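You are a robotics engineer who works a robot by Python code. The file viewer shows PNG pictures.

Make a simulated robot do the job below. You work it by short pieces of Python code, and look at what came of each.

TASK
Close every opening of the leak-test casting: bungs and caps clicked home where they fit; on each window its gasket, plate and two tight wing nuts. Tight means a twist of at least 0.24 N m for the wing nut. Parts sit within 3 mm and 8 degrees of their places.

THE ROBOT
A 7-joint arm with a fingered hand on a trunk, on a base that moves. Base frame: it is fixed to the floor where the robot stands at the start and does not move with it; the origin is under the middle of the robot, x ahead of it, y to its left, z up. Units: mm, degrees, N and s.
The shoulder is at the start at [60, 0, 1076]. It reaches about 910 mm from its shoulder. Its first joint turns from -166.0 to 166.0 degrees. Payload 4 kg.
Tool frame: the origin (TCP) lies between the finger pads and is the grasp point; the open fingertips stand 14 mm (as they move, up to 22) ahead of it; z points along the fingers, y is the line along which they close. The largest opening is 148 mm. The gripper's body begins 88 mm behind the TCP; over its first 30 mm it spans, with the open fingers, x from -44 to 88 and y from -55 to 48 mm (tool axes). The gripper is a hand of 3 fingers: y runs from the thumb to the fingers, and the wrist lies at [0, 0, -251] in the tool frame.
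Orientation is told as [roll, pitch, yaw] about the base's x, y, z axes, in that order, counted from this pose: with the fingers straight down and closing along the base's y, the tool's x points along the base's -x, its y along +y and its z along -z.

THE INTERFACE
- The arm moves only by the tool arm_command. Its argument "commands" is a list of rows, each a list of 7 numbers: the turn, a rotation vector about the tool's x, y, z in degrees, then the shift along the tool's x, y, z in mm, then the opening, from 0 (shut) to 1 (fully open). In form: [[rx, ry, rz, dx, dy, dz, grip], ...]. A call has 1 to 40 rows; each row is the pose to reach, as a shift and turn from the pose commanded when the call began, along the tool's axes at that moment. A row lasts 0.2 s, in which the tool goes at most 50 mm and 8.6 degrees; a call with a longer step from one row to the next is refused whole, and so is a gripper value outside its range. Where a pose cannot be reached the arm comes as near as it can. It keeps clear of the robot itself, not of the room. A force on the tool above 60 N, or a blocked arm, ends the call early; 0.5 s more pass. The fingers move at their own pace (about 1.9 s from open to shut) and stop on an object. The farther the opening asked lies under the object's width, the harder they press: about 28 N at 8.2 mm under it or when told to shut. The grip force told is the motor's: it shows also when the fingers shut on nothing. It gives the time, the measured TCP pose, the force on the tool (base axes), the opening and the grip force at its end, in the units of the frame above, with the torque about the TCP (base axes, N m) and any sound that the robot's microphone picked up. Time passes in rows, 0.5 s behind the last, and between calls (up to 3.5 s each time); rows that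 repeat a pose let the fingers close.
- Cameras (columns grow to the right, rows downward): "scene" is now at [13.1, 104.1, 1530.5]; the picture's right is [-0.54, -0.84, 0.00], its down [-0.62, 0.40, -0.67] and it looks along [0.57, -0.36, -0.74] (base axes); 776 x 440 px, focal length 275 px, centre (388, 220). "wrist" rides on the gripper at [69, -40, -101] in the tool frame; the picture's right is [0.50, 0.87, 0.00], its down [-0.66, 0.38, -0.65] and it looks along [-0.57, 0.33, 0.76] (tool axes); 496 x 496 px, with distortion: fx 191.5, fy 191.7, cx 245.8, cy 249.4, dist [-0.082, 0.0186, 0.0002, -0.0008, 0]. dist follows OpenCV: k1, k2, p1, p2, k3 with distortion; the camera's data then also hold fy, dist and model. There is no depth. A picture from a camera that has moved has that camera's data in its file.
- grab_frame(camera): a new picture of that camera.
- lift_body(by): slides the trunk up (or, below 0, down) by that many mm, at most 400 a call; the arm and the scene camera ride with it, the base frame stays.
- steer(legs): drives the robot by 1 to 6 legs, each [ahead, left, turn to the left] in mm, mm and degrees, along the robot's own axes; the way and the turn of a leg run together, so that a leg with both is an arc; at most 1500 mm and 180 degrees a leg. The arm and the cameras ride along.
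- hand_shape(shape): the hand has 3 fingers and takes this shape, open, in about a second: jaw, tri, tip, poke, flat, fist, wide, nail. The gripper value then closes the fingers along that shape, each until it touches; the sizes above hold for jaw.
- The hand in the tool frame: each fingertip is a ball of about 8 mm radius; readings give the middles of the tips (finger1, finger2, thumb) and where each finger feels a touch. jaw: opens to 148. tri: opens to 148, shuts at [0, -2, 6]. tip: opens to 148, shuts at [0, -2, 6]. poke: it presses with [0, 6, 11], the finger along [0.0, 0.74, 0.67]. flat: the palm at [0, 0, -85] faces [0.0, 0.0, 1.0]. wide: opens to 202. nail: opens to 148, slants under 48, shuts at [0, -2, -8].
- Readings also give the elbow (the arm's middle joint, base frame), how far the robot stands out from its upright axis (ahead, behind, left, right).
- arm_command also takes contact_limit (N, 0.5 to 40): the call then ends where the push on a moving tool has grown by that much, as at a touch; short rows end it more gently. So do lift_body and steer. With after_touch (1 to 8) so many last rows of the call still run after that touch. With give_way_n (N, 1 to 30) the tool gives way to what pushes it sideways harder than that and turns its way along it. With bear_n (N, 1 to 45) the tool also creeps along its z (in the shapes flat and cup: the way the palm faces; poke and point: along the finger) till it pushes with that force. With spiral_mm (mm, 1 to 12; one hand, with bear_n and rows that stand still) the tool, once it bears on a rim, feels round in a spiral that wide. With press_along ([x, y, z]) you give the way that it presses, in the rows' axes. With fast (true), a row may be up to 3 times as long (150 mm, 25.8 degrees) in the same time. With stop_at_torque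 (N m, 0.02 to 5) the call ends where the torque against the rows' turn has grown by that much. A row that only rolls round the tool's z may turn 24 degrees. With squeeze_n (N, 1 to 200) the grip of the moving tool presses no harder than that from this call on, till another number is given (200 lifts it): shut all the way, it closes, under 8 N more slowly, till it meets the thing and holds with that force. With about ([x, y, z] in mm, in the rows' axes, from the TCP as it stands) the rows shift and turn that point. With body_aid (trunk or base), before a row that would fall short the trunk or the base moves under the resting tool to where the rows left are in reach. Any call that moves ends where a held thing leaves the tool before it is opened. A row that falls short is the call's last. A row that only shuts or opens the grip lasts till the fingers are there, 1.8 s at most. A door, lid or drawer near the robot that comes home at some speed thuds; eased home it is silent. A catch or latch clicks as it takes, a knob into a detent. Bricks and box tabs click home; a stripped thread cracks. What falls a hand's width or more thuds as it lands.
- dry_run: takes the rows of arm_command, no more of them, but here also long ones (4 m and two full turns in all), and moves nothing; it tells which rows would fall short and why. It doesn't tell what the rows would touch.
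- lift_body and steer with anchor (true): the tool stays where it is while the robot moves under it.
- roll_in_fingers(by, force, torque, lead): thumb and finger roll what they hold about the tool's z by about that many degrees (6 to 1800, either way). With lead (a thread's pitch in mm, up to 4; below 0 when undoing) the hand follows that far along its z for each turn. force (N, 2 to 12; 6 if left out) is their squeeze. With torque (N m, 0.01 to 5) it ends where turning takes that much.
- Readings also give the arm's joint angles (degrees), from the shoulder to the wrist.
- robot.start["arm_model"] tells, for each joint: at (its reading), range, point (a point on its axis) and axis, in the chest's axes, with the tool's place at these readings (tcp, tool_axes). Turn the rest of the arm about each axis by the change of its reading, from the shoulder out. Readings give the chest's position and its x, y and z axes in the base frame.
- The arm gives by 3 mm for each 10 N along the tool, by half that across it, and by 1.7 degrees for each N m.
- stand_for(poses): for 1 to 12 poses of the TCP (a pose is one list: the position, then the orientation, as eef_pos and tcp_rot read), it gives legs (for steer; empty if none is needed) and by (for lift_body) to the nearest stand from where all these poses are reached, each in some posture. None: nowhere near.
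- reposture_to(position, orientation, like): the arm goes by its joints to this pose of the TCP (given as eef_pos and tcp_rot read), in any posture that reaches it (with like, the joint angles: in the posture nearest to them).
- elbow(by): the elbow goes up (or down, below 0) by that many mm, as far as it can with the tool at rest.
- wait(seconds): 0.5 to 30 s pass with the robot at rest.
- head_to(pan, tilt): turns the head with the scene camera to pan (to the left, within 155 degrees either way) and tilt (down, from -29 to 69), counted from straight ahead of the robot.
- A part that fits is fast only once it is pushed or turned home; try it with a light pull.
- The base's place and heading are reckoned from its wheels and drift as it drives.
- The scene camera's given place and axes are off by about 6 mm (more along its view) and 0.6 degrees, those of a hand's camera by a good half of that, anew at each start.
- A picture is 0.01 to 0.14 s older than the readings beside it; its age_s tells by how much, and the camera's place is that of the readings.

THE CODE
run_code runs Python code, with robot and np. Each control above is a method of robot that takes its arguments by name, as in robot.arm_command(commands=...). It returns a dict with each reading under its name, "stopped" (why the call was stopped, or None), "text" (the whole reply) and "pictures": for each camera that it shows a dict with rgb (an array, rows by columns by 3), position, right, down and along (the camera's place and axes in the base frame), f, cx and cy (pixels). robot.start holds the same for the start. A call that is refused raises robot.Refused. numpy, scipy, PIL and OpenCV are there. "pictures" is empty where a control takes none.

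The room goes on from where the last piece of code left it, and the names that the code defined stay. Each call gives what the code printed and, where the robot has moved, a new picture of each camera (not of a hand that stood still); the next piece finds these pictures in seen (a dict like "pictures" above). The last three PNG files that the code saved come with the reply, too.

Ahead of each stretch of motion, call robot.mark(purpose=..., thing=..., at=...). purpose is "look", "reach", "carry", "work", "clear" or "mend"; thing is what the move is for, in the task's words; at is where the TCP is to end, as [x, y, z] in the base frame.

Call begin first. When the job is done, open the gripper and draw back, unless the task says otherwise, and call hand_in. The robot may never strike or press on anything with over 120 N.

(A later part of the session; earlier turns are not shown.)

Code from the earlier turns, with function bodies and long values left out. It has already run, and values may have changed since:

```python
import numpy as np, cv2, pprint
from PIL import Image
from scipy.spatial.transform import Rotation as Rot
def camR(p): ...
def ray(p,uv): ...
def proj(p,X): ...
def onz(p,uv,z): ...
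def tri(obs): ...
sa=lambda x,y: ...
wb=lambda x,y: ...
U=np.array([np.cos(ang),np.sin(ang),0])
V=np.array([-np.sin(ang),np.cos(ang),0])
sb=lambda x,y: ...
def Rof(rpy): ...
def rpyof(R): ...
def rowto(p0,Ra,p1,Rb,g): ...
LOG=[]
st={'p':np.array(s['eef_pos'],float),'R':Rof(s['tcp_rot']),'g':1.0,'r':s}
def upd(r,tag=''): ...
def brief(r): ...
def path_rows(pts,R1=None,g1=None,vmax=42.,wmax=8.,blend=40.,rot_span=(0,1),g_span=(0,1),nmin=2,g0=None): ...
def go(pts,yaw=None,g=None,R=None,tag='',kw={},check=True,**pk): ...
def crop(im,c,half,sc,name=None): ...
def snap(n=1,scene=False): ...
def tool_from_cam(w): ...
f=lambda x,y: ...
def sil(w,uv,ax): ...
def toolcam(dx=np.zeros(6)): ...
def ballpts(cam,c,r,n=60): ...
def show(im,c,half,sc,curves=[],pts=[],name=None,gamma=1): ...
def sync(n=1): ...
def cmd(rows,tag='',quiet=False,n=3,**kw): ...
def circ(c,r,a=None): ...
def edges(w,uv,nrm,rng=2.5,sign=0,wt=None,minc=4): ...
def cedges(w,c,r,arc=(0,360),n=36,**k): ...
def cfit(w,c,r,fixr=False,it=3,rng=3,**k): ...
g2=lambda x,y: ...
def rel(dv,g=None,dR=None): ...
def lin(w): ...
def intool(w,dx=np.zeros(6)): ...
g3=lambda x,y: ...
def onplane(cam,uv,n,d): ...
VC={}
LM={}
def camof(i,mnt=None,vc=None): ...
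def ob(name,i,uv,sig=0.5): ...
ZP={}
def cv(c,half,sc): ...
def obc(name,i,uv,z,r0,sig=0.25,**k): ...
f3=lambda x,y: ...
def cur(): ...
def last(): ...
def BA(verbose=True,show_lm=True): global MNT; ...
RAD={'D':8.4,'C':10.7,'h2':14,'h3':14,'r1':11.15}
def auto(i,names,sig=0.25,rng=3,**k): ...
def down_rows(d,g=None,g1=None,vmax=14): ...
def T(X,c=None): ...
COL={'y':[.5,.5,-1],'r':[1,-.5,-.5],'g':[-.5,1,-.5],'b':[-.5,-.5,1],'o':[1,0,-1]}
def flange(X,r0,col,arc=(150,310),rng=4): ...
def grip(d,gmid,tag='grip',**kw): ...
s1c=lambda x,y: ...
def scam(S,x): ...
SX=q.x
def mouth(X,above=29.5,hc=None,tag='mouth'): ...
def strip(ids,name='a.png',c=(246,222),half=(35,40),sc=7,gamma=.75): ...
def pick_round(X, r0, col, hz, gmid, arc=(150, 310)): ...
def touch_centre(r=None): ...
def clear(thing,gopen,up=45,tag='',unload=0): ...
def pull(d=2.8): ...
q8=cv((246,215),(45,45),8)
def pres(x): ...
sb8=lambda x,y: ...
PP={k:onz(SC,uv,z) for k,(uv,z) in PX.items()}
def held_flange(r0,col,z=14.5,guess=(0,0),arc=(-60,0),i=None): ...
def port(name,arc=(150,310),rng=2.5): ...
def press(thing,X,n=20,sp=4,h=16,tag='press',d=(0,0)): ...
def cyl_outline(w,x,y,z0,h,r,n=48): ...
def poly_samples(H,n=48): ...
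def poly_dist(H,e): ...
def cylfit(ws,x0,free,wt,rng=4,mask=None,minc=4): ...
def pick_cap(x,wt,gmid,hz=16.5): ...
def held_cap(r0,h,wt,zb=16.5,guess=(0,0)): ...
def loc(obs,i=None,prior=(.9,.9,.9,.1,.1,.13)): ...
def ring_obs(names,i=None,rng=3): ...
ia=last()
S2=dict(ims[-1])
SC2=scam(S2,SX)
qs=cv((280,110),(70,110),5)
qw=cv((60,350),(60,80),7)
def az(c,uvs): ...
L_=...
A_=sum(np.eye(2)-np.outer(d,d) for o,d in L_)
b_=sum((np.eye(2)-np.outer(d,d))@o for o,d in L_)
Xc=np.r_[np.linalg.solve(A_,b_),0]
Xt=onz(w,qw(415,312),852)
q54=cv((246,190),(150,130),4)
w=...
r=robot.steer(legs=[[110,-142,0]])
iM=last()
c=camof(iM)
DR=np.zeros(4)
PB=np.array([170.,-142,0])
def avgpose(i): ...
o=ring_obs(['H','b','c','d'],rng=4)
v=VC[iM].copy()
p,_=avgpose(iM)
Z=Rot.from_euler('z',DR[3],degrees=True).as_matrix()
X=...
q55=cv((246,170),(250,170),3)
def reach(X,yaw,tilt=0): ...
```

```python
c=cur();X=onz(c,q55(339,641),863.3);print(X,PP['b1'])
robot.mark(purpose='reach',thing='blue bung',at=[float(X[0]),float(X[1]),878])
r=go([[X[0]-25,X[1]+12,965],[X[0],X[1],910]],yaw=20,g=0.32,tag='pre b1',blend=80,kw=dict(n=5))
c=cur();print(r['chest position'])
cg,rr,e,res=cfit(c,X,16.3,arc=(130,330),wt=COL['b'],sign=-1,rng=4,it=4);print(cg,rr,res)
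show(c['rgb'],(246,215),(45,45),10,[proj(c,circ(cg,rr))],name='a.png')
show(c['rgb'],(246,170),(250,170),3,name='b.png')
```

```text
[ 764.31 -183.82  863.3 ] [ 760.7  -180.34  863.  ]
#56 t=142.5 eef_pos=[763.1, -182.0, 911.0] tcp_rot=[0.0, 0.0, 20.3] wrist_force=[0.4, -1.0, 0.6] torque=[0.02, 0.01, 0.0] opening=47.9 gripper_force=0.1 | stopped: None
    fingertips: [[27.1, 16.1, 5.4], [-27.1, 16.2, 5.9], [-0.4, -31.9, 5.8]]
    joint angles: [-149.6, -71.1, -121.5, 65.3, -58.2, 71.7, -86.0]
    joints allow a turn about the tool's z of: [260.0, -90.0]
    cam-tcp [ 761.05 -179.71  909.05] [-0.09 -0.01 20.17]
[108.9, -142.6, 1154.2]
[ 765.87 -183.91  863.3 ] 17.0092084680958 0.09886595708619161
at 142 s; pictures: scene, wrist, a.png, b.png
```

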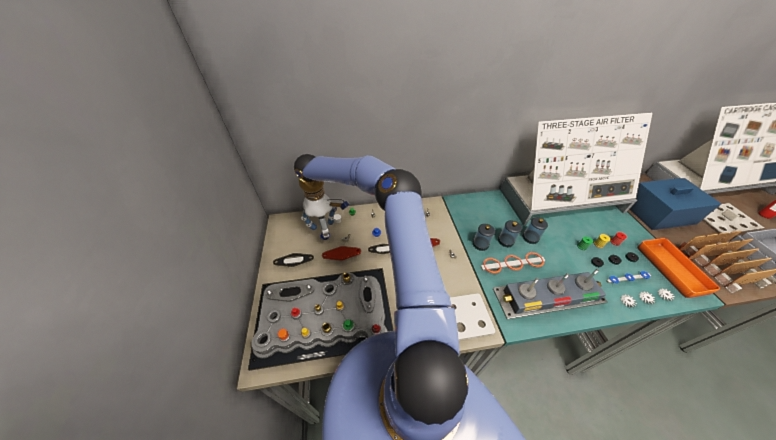

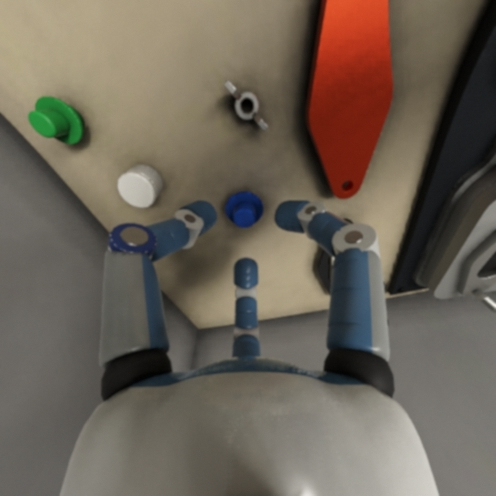

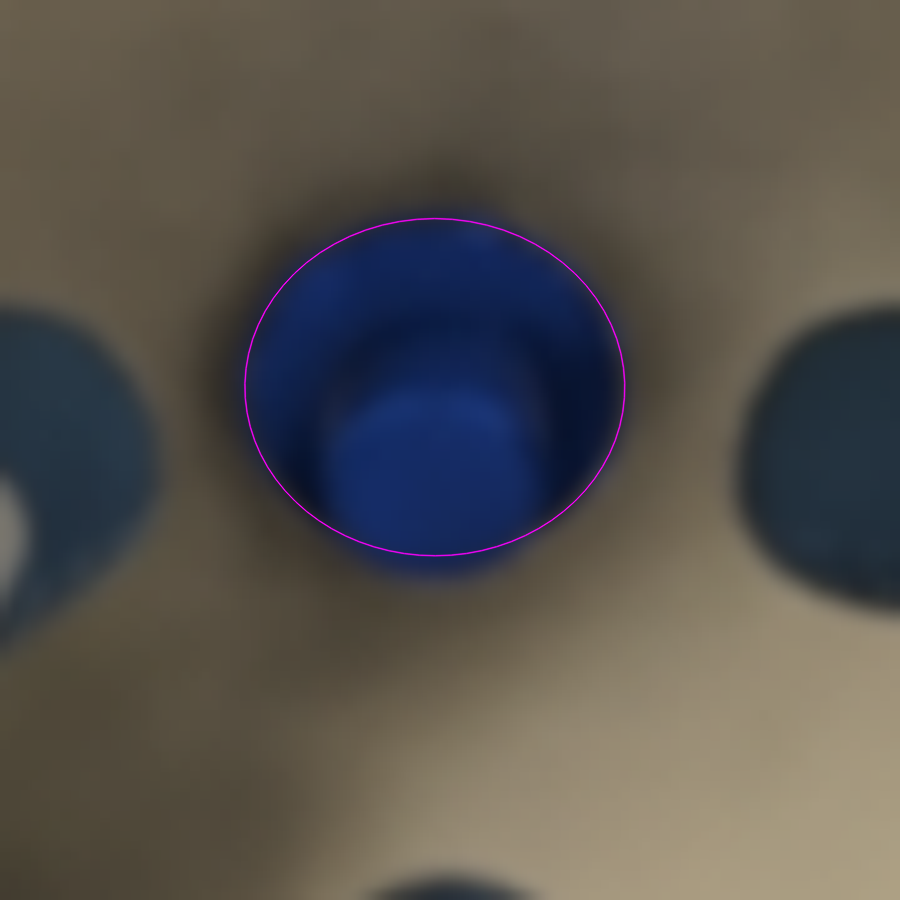

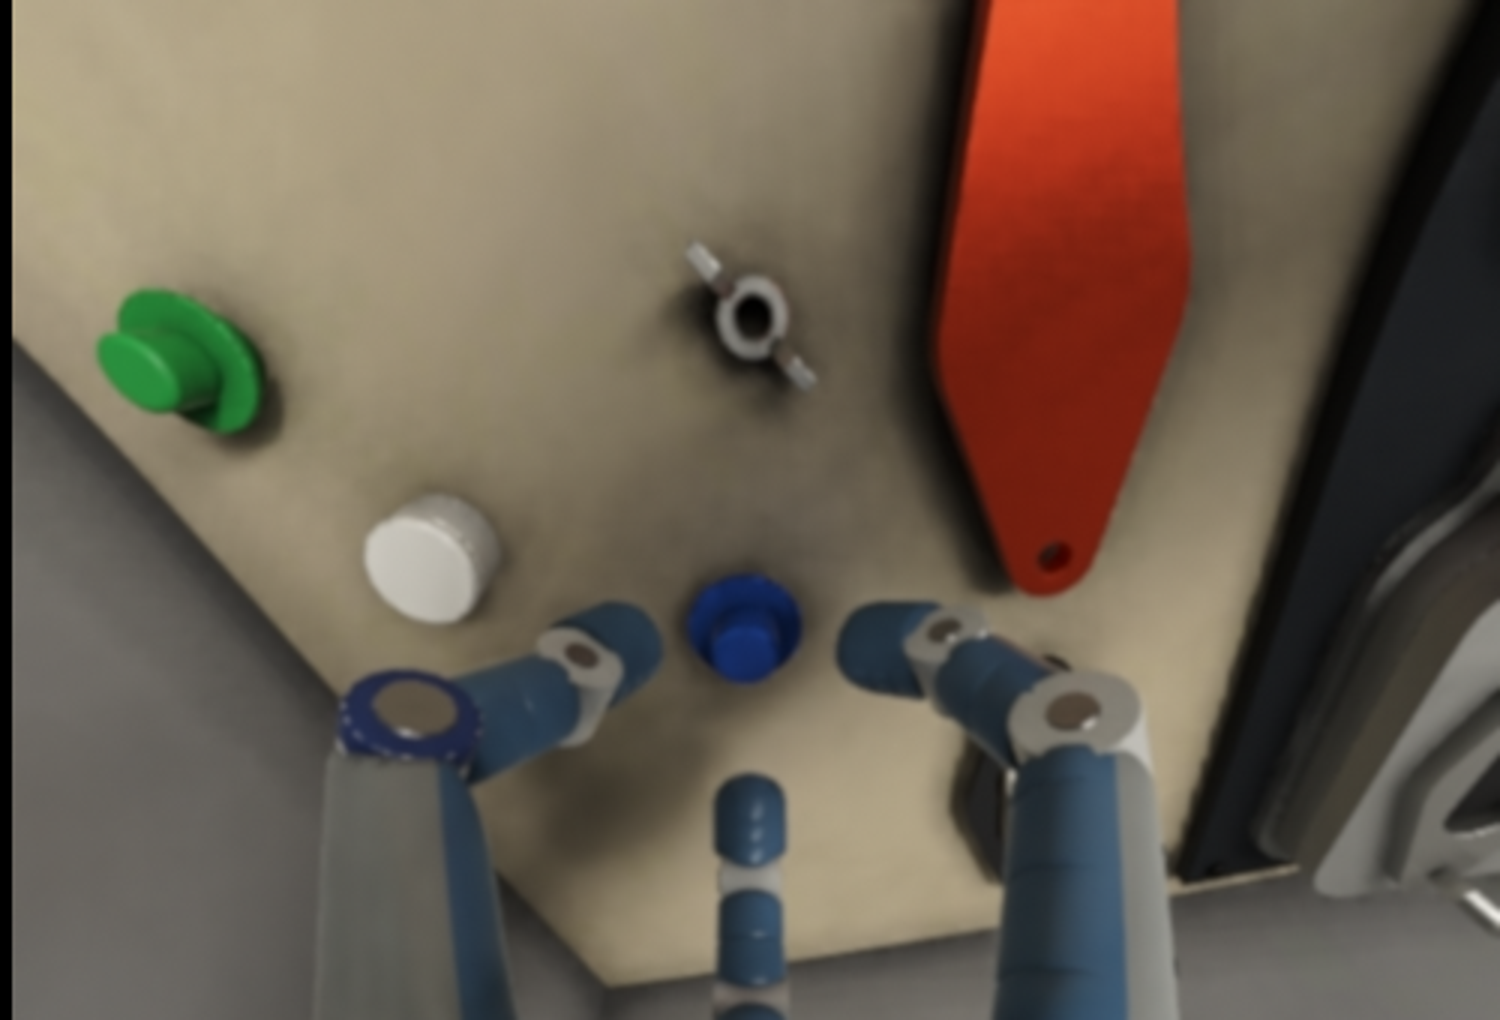

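```python
i56=last();X=cg.copy()
r=pick_round(X,17.0,'b',15.8,0.23)
ig=last();A_=LM['A']
if r['gripper_force']>8 and 'touch' in r:
    robot.mark(purpose='carry',thing='blue bung',at=[float(A_[0]),float(A_[1]),float(A_[2]+17)])
    cur();p=st['p']
    r=go([[p[0],p[1],985],[A_[0],A_[1],985],[A_[0],A_[1],A_[2]+52]],yaw=-5,tag='pre A',blend=55,kw=dict(n=5),rot_span=(0.15,0.9))
    c=cur();print(touch_centre())
    a=show(LOG[ig]['w']['rgb'],(246,215),(45,45),8,gamma=.75);b=show(c['rgb'],(246,215),(45,45),8,[proj(c,circ(A_,13.6))],gamma=.75)
    Image.fromarray(np.hstack([a,b])).save('a.png');show(c['rgb'],(246,170),(230,170),3,name='b.png')
```

```text
#57 t=143.7 eef_pos=[764.6, -178.4, 879.3] tcp_rot=[-0.1, 0.0, 20.3] wrist_force=[0.6, -0.3, -0.3] torque=[0.03, -0.01, 0.03] opening=47.9 gripper_force=0.2 | stopped: None
    fingertips: [[27.1, 16.1, 5.4], [-27.1, 16.2, 5.9], [-0.4, -31.9, 5.8]]
    joint angles: [-151.1, -73.4, -124.1, 64.2, -58.3, 68.9, -86.2]
    joints allow a turn about the tool's z of: [260.0, -90.0]
    cam-tcp [ 765.86 -178.15  878.59] [-0.11 -0.05 20.23]
flange [ 766.02 -183.35  863.3 ] 36 0.14 tool [ 0.75 -0.96 15.64]
correction [ 0.55 -0.56 -0.16]
#58 t=145.9 eef_pos=[767.1, -181.0, 879.6] tcp_rot=[-0.1, -0.1, 20.3] wrist_force=[-0.2, 0.0, -0.4] torque=[-0.01, -0.03, 0.02] opening=13.7 gripper_force=28.1 | stopped: None
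    fingertips: [[12.6, 7.8, 4.1], [-11.1, 6.0, 4.8], [-0.3, -12.7, 4.6]]
    touch: [[8.4, 6.8, 5.5], [-8.0, 4.8, 6.3], [0.9, -8.5, 5.8]]
    joint angles: [-151.0, -73.5, -124.1, 64.0, -58.3, 68.9, -86.4]
    joints allow a turn about the tool's z of: [260.0, -90.0]
    cam-tcp [ 765.62 -179.52  878.24] [-0.07  0.01 20.24]
#59 t=150.0 eef_pos=[500.4, 104.4, 946.2] tcp_rot=[0.3, 0.0, -4.3] wrist_force=[-0.3, 0.9, -0.2] torque=[-0.01, 0.01, 0.03] opening=13.7 gripper_force=28.1 | stopped: None
    fingertips: [[12.6, 7.8, 4.1], [-11.1, 6.0, 4.8], [-0.3, -12.7, 4.6]]
    touch: [[8.7, 5.0, 5.6], [-6.7, 4.7, 5.1], [1.4, -8.7, 5.0]]
    joint angles: [-163.5, -56.8, -106.4, 115.3, -63.9, 63.2, 1.9]
    joints allow a turn about the tool's z of: [170.0, -180.0]
    cam-tcp [500.42 105.79 945.38] [ 0.25  0.   -4.44]
(array([1.09, 0.26]), np.float64(8.965769803551144))
at 150 s; pictures: scene, wrist, a.png, b.png
```

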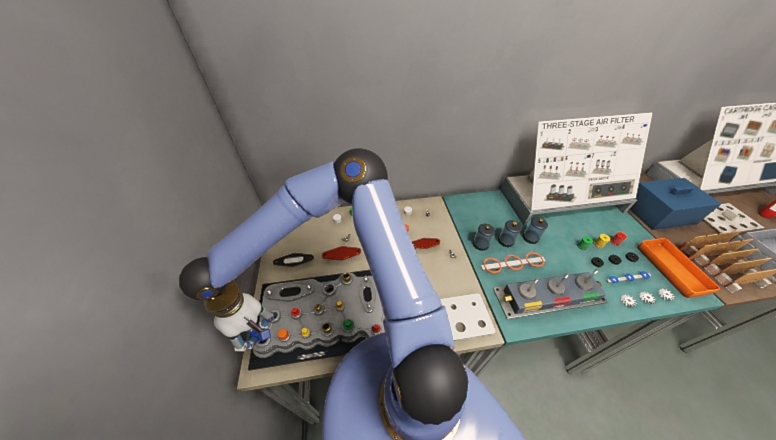

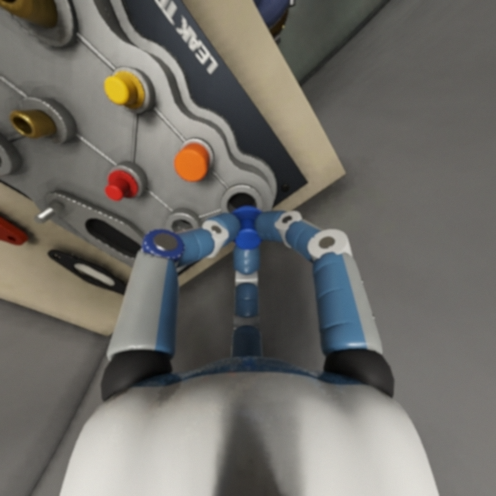

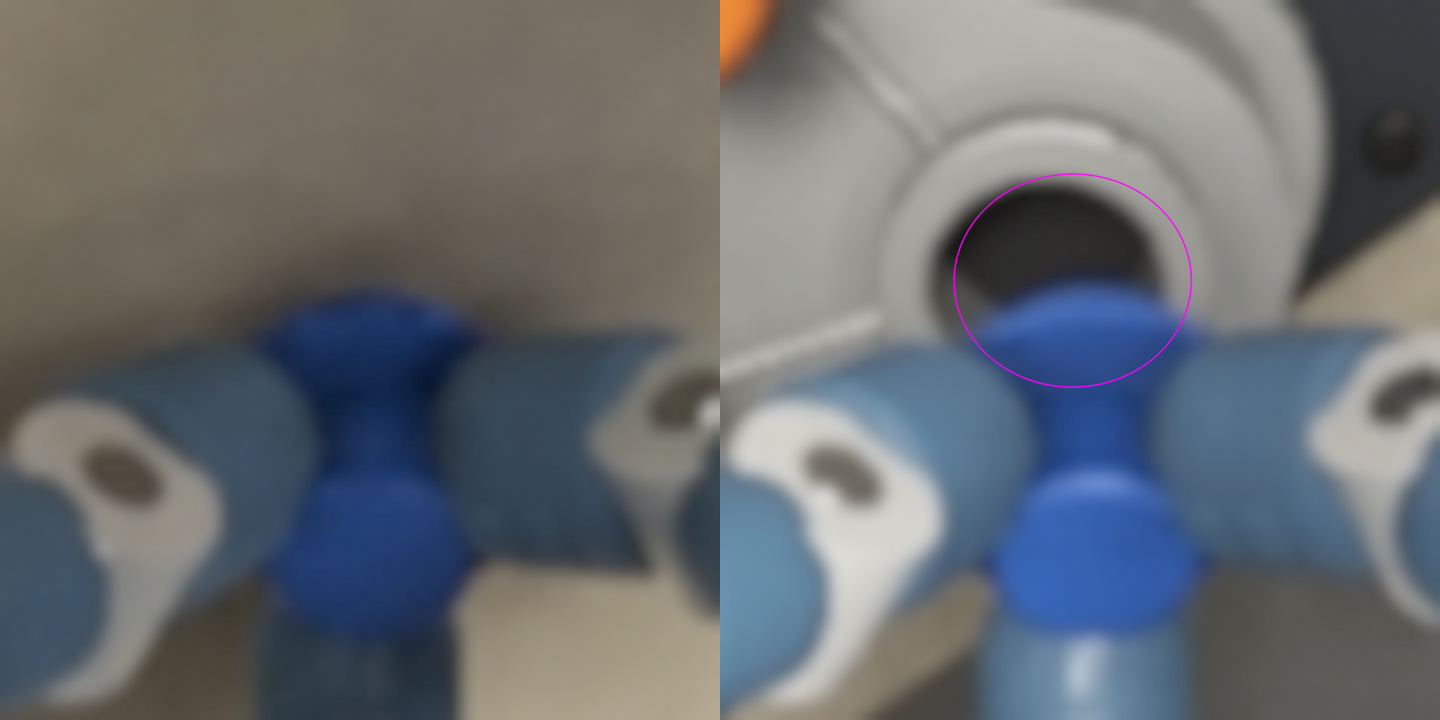

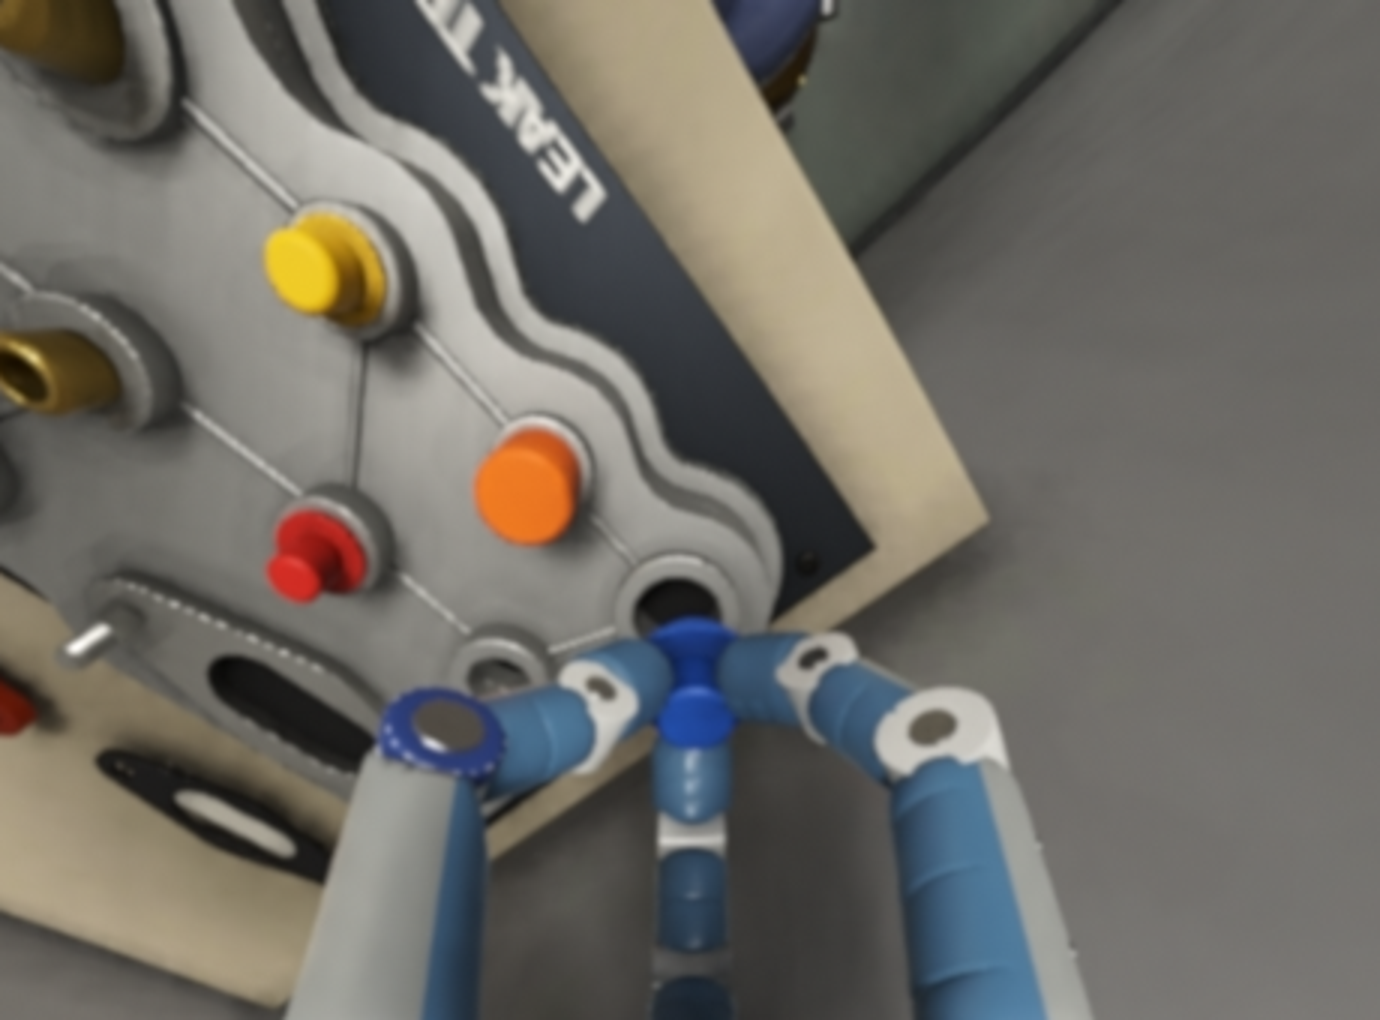

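```python
i=last();q59=cv((246,170),(230,170),3);RAD['A']=13.6;RAD['E']=10.7
c=cur();cc,rr,e,res=cfit(lin(c),onz(c,q8(1046-720,287),894),13.6,arc=(115,290),sign=1,rng=2.5);print(cc,rr,res)
cc,rr,e,res=cfit(lin(c),cc,13.6,arc=(115,290),sign=1,rng=2.5,fixr=True);ob('A',i,proj(c,cc)[0],.3)
ob('c',i,q59(22,378),.5);ob('mc3',i,q59(876,547),.5);ob('s2',i,q59(72,655),.8)
ZP['A']=(894.5,1.5)
BA(show_lm=['A','E','s1','s2','mc3'])
hf=held_flange(17,'b',z=15.6,guess=(1,0));hc=(hf[:2]+[1.09,0.26])/2
A_=port('A',arc=(140,315))
r=mouth(A_,above=32,hc=hc)
A2=port('A',arc=(170,290));t=T(A2);d=t[:2]-hc;print('left over',d,t[2])
def press2(thing,X,seat_h,d=(0,0),n=20,tag='press'):
    # straight push first; feel round only if it stands on the rim
    robot.mark(purpose='work',thing=thing,at=[float(X[0]),float(X[1]),float(X[2]+seat_h)])
    z=T(X)[2]-seat_h;g=st['g'];k=int(np.ceil((z+1)/3))
    rows=[[0,0,0,float(d[0]),float(d[1]),float(min(3*(j+1),z+1)),g] for j in range(k)]
    r=cmd(rows,tag+' in',contact_limit=6)
    left=T(X)[2]-seat_h;print('left to go',round(left,1))
    if left<5: r=cmd([[0,0,0,0,0,0,g]]*7,tag,bear_n=n)
    else: r=cmd([[0,0,0,0,0,0,g]]*10,tag,bear_n=n,spiral_mm=4)
    return r
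r=press('blue bung',A_,d=d if np.linalg.norm(d)>0.7 else (0,0),h=17)
if 'snap' in r['text']: r=pull()
strip(range(last()-2,last()+1))
```

```text
[506.23  99.96 894.  ] 13.978039928697301 0.03454523888013661
mount [ 2.34 -2.95 -4.64 -0.26  0.51  0.11] +- [0.47 0.39 0.52 0.1  0.12 0.11] cost 50.6 n 213
big residuals {('d', 5): [-0.7, -0.4], ('a', 14): [-1.0, -1.6], ('a', 32): [0.6, 0.9]}
last views {54: [0.56, -0.5, -0.54, -0.02, -0.02, -0.01], 55: [0.14, -0.02, -0.43, -0.01, -0.0, -0.05], 59: [-1.16, 0.57, 0.93, -0.03, -0.0, -0.03]}
A [504.08 100.26 895.47] [0.65 0.73 0.99]
E [547.06  57.51 900.71] [0.8  1.   1.07]
s1 [617.29  47.05 921.83] [1.38 1.17 1.37]
s2 [571.17 -54.61 922.46] [0.76 0.52 0.77]
mc3 [467.7  159.68 858.28] [0.73 1.4  1.71]
held flange [ 1.23 -0.03 15.6 ] 16 0.2
port A [504.32 100.12 895.47] [ 0.24 -0.14  0.  ] 36 0.08
shift [-3.83 -3.15 19.23]
#60 t=151.3 eef_pos=[504.6, 101.7, 929.4] tcp_rot=[0.2, 0.0, -4.3] wrist_force=[-0.1, -0.2, -0.7] torque=[0.03, -0.02, 0.0] opening=13.7 gripper_force=28.2 | stopped: None
    fingertips: [[12.6, 7.8, 4.1], [-11.1, 6.0, 4.8], [-0.3, -12.7, 4.6]]
    touch: [[8.6, 5.0, 5.3], [-6.2, 5.2, 5.0], [1.2, -8.9, 5.4]]
    joint angles: [-164.0, -59.1, -108.2, 115.1, -66.8, 62.4, 2.6]
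    joints allow a turn about the tool's z of: [170.0, -180.0]
    cam-tcp [505.28 102.8  929.65] [ 0.27  0.03 -4.45]
port A [505.28  99.04 895.47] [ 1.2  -1.22  0.  ] 36 0.06
left over [ 1.04 -1.1 ] 34.048438478096045
#61 t=154.0 eef_pos=[501.9, 101.2, 913.7] tcp_rot=[-0.5, 0.4, -4.3] wrist_force=[0.2, 0.1, 2.3] torque=[0.01, 0.04, 0.0] opening=14.8 gripper_force=27.9 | stopped: stopped in row 10: it sank and bears again, or is held from two sides; the commanded pose is now the measured one
    mean force: [-0.15, -0.54, 3.16]
    fingertips: [[12.6, 7.8, 4.1], [-11.1, 6.0, 4.8], [-0.3, -12.7, 4.6]]
    touch: [[9.2, 6.2, 5.4], [-6.9, 5.5, 4.9], [1.4, -8.8, 6.3]]
    joint angles: [-164.7, -62.3, -108.7, 114.9, -69.7, 63.5, 4.1]
    joints allow a turn about the tool's z of: [160.0, -180.0]
    the tool went since the first touch: [0.0, -0.2, -0.9]
    heard: snap
    stopped in row 10: it sank and bears again, or is held from two sides; the commanded pose is now the measured one
    cam-tcp [503.05 102.98 913.22] [-0.56  0.41 -4.38]
#62 t=154.9 eef_pos=[502.1, 101.2, 914.0] tcp_rot=[-0.6, 0.4, -4.3] wrist_force=[-0.9, 0.7, -7.8] torque=[-0.02, 0.0, 0.04] opening=14.8 gripper_force=27.9 | stopped: None
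    mean force: [-1.31, 0.93, -7.44]
    fingertips: [[12.6, 7.8, 4.1], [-11.1, 6.0, 4.8], [-0.3, -12.7, 4.6]]
    touch: [[9.2, 6.1, 5.4], [-6.9, 5.4, 5.4], [1.7, -9.3, 5.8]]
    joint angles: [-164.1, -63.7, -107.4, 114.8, -70.8, 65.0, 4.6]
    joints allow a turn about the tool's z of: [160.0, -180.0]
    cam-tcp [503.18 102.96 913.59] [-0.6   0.5  -4.36]
at 155 s; pictures: scene, wrist, a.png
```

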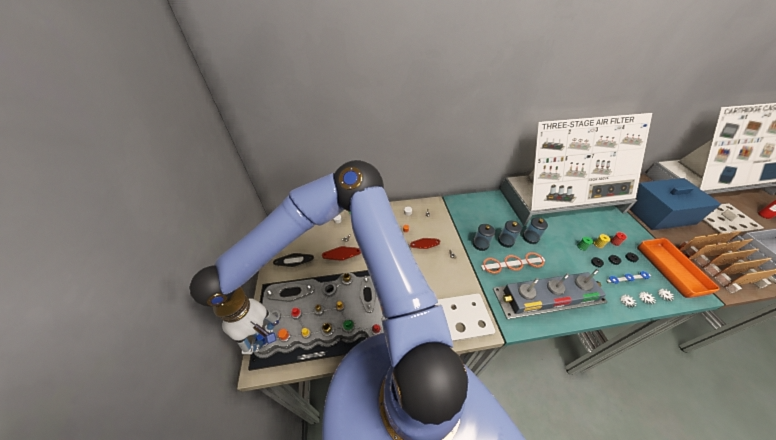

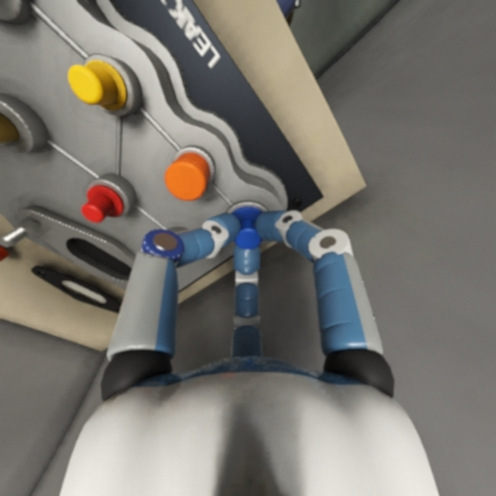

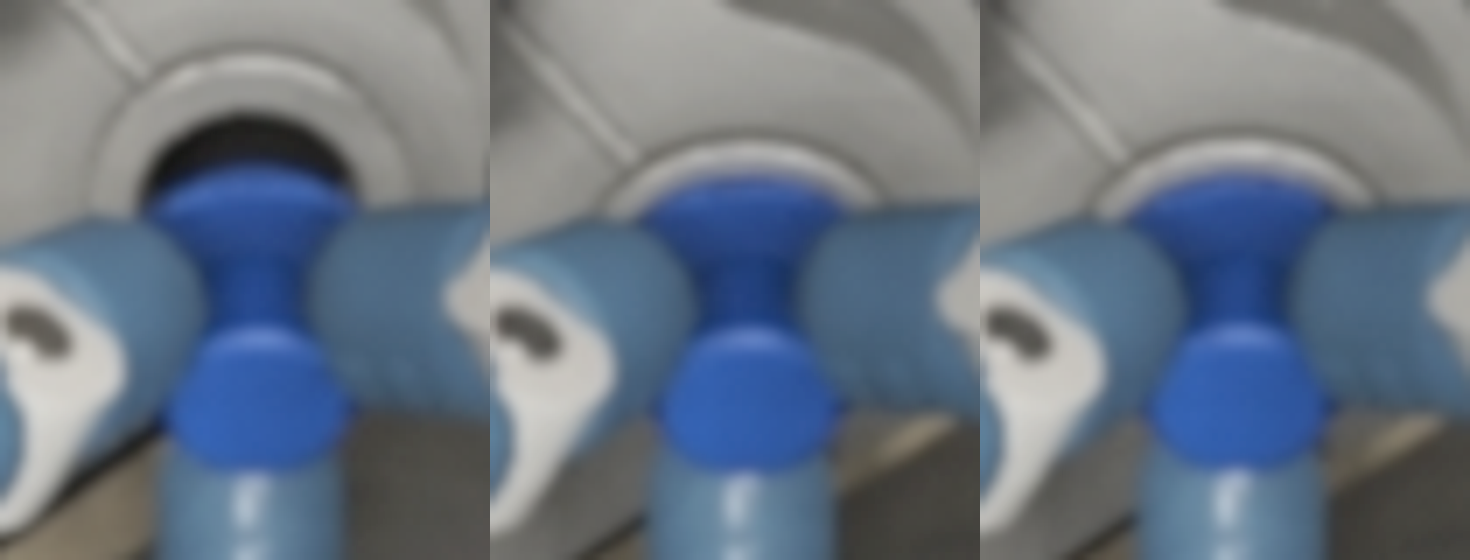

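```python
r=clear('blue bung',0.28,50,'A');iA=last()
X=PP['b2']+[3,-3,0.3]
robot.mark(purpose='reach',thing='blue bung',at=[float(X[0]),float(X[1]),879])
r=go([[X[0]-25,X[1]+60,970],[X[0],X[1],910]],yaw=10,g=0.32,tag='pre b2',blend=80,kw=dict(n=5))
c=cur();print(r['chest position'])
X=flange(X,17,'b',rng=6)
a=show(LOG[iA]['w']['rgb'],(246,205),(45,45),8,gamma=.8);b=show(c['rgb'],(246,215),(45,45),8,[proj(c,circ(X,17))],gamma=.8)
Image.fromarray(np.hstack([a,b])).save('a.png')
show(c['rgb'],(246,170),(250,170),3,name='b.png')
```

```text
#63 t=158.1 eef_pos=[502.7, 102.3, 962.1] tcp_rot=[-0.6, 0.4, -4.4] wrist_force=[-0.8, -0.2, 0.0] torque=[0.02, -0.02, -0.01] opening=40.5 gripper_force=0.1 | stopped: None
    fingertips: [[25.6, 14.5, 6.3], [-24.9, 14.2, 5.7], [0.1, -27.5, 6.0]]
    joint angles: [-162.0, -59.6, -101.8, 113.9, -64.7, 69.1, 2.0]
    joints allow a turn about the tool's z of: [170.0, -180.0]
    cam-tcp [503.69 102.88 961.98] [-0.56  0.36 -4.46]
#64 t=161.4 eef_pos=[679.0, -346.3, 912.9] tcp_rot=[0.2, -0.2, 10.0] wrist_force=[-0.5, -1.1, 1.0] torque=[-0.04, -0.03, 0.0] opening=46.1 gripper_force=0.0 | stopped: None
    fingertips: [[27.1, 16.5, 6.3], [-27.3, 16.3, 5.7], [0.1, -31.0, 5.8]]
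    joint angles: [-122.2, -70.7, -112.9, 81.1, -65.9, 71.5, -84.7]
    joints allow a turn about the tool's z of: [270.0, -90.0]
    cam-tcp [ 680.45 -346.    912.38] [ 0.22 -0.18  9.89]
[107.9, -143.3, 1151.8]
flange [ 680.25 -346.89  863.3 ] 36 0.16 tool [-0.53  2.44 49.35]
at 161 s; pictures: scene, wrist, a.png, b.png
```

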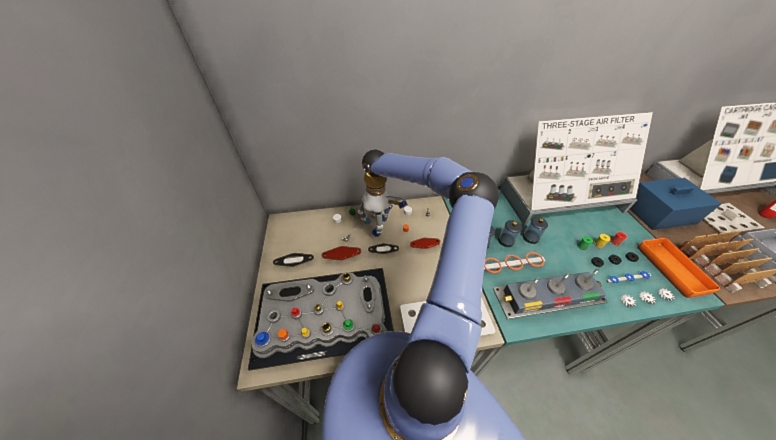

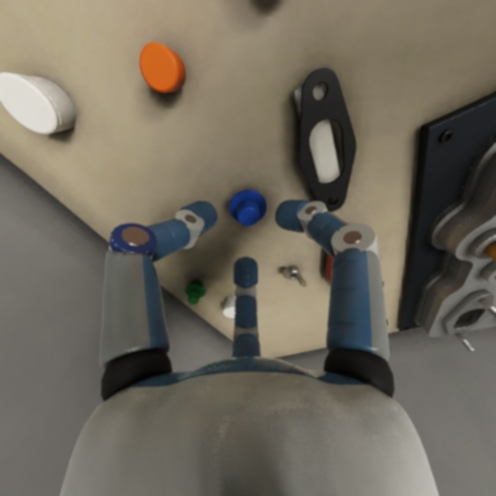

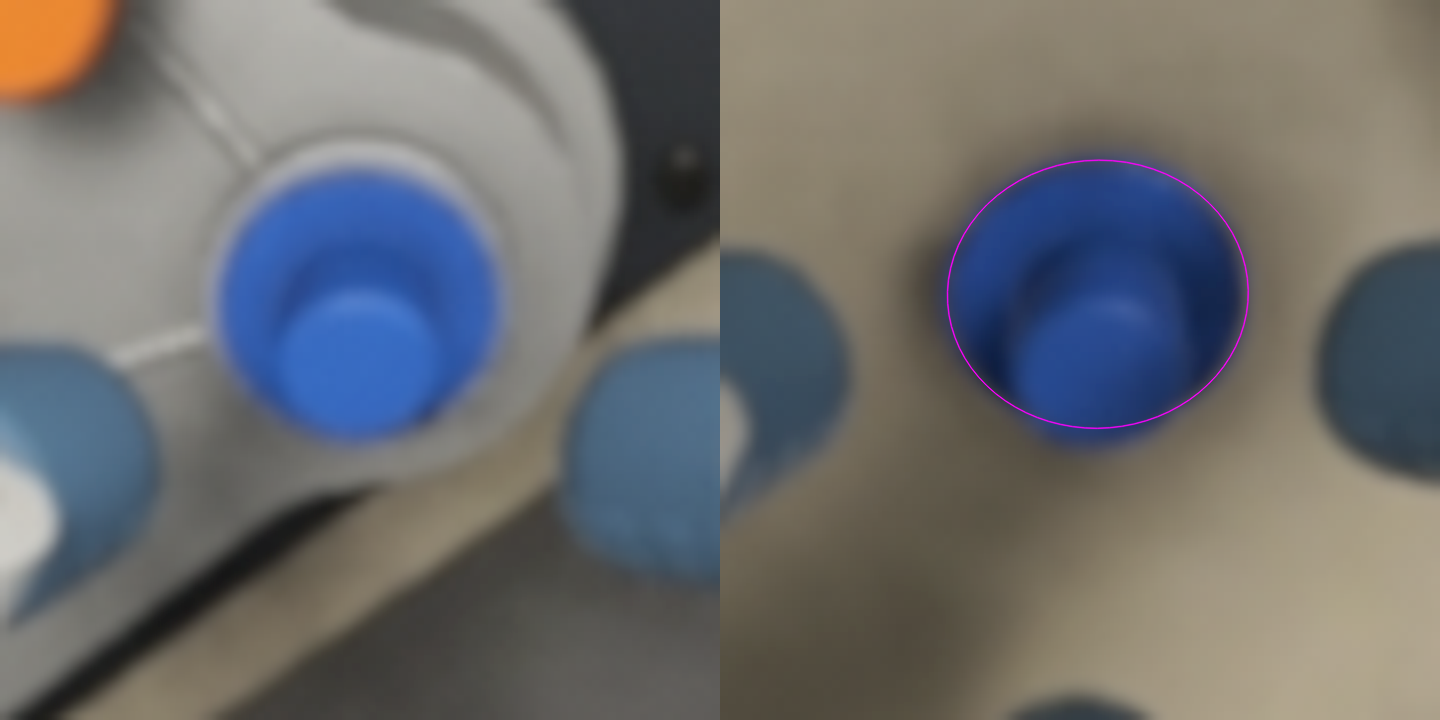

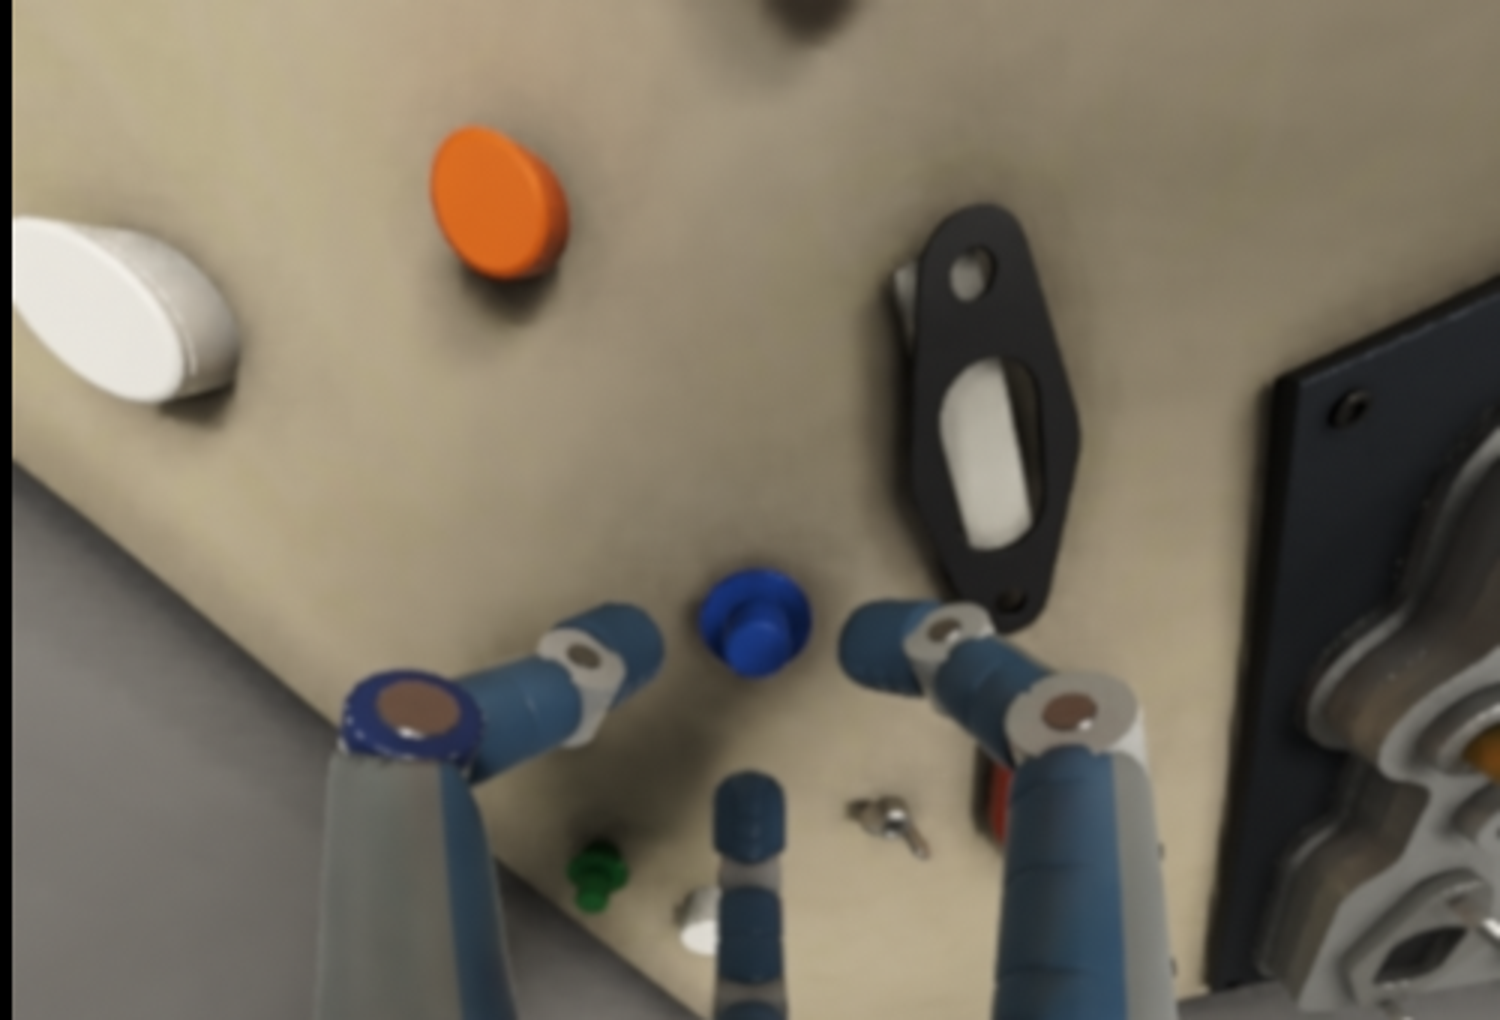

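```python
i64=last()
r=pick_round(X,17.0,'b',15.8,0.23)
ig=last();Hh=LM['H']
if r['gripper_force']>8 and 'touch' in r:
    robot.mark(purpose='carry',thing='blue bung',at=[float(Hh[0]),float(Hh[1]),float(Hh[2]+17)])
    cur();p=st['p']
    r=go([[p[0],p[1],985],[Hh[0],Hh[1],985],[Hh[0],Hh[1],Hh[2]+45]],yaw=10,tag='pre H',blend=55,kw=dict(n=5))
    c=cur();tcn=touch_centre();print(tcn)
    hf=held_flange(17,'b',z=15.6,guess=tcn[0]);Hp=port('H',arc=(150,305),rng=3.5)
    a=show(LOG[ig]['w']['rgb'],(246,215),(45,45),8,gamma=.75);b=show(c['rgb'],(246,215),(45,45),8,[proj(c,circ(Hp,13.6))],gamma=.75)
    Image.fromarray(np.hstack([a,b])).save('a.png');show(c['rgb'],(246,170),(230,170),3,name='b.png')
```

```text
#65 t=162.5 eef_pos=[677.8, -344.3, 878.5] tcp_rot=[0.1, -0.3, 10.0] wrist_force=[-1.1, 0.6, -0.8] torque=[0.02, 0.0, 0.02] opening=46.1 gripper_force=0.2 | stopped: None
    fingertips: [[27.1, 16.5, 6.3], [-27.3, 16.3, 5.7], [0.1, -31.0, 5.8]]
    joint angles: [-123.1, -73.5, -115.0, 81.2, -68.3, 68.8, -83.5]
    joints allow a turn about the tool's z of: [270.0, -90.0]
    cam-tcp [ 680.68 -343.37  878.9 ] [ 0.12 -0.18  9.9 ]
flange [ 678.47 -347.74  863.3 ] 36 0.2 tool [ 1.2  -0.31 15.4 ]
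correction [ 1.    0.09 -0.4 ]
#66 t=164.5 eef_pos=[678.2, -343.6, 879.3] tcp_rot=[0.1, -0.3, 10.0] wrist_force=[-0.3, 0.3, 0.5] torque=[0.03, -0.01, 0.01] opening=15.4 gripper_force=28.0 | stopped: None
    fingertips: [[12.2, 7.0, 5.0], [-11.3, 6.5, 5.5], [0.0, -14.5, 4.9]]
    touch: [[8.9, 5.4, 5.7], [-8.4, 3.7, 5.8], [0.7, -9.2, 4.9]]
    joint angles: [-122.9, -73.3, -115.0, 81.6, -68.3, 68.7, -83.4]
    joints allow a turn about the tool's z of: [270.0, -90.0]
    cam-tcp [ 678.5  -344.01  879.71] [ 0.13 -0.27  9.91]
#67 t=167.5 eef_pos=[541.4, -100.4, 943.4] tcp_rot=[-0.2, 0.1, 10.4] wrist_force=[-0.2, -0.7, 0.1] torque=[-0.02, 0.0, 0.0] opening=15.4 gripper_force=28.1 | stopped: None
    fingertips: [[12.2, 7.0, 5.0], [-11.2, 7.3, 5.3], [0.0, -14.5, 4.9]]
    touch: [[8.9, 5.5, 5.4], [-7.3, 4.0, 6.5], [1.2, -9.7, 4.8]]
    joint angles: [-130.0, -52.9, -106.0, 123.3, -63.4, 59.3, -40.2]
    joints allow a turn about the tool's z of: [240.0, -140.0]
    cam-tcp [540.44 -99.25 942.44] [-0.24  0.24 10.35]
(array([ 1.26, -0.18]), np.float64(9.52196762869747))
held flange [ 0.91 -0.14 15.6 ] 16 0.2
port H [ 542.47 -104.04  899.06] [ 0.07 -0.29  0.  ] 36 0.07
at 167 s; pictures: scene, wrist, a.png, b.png
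```

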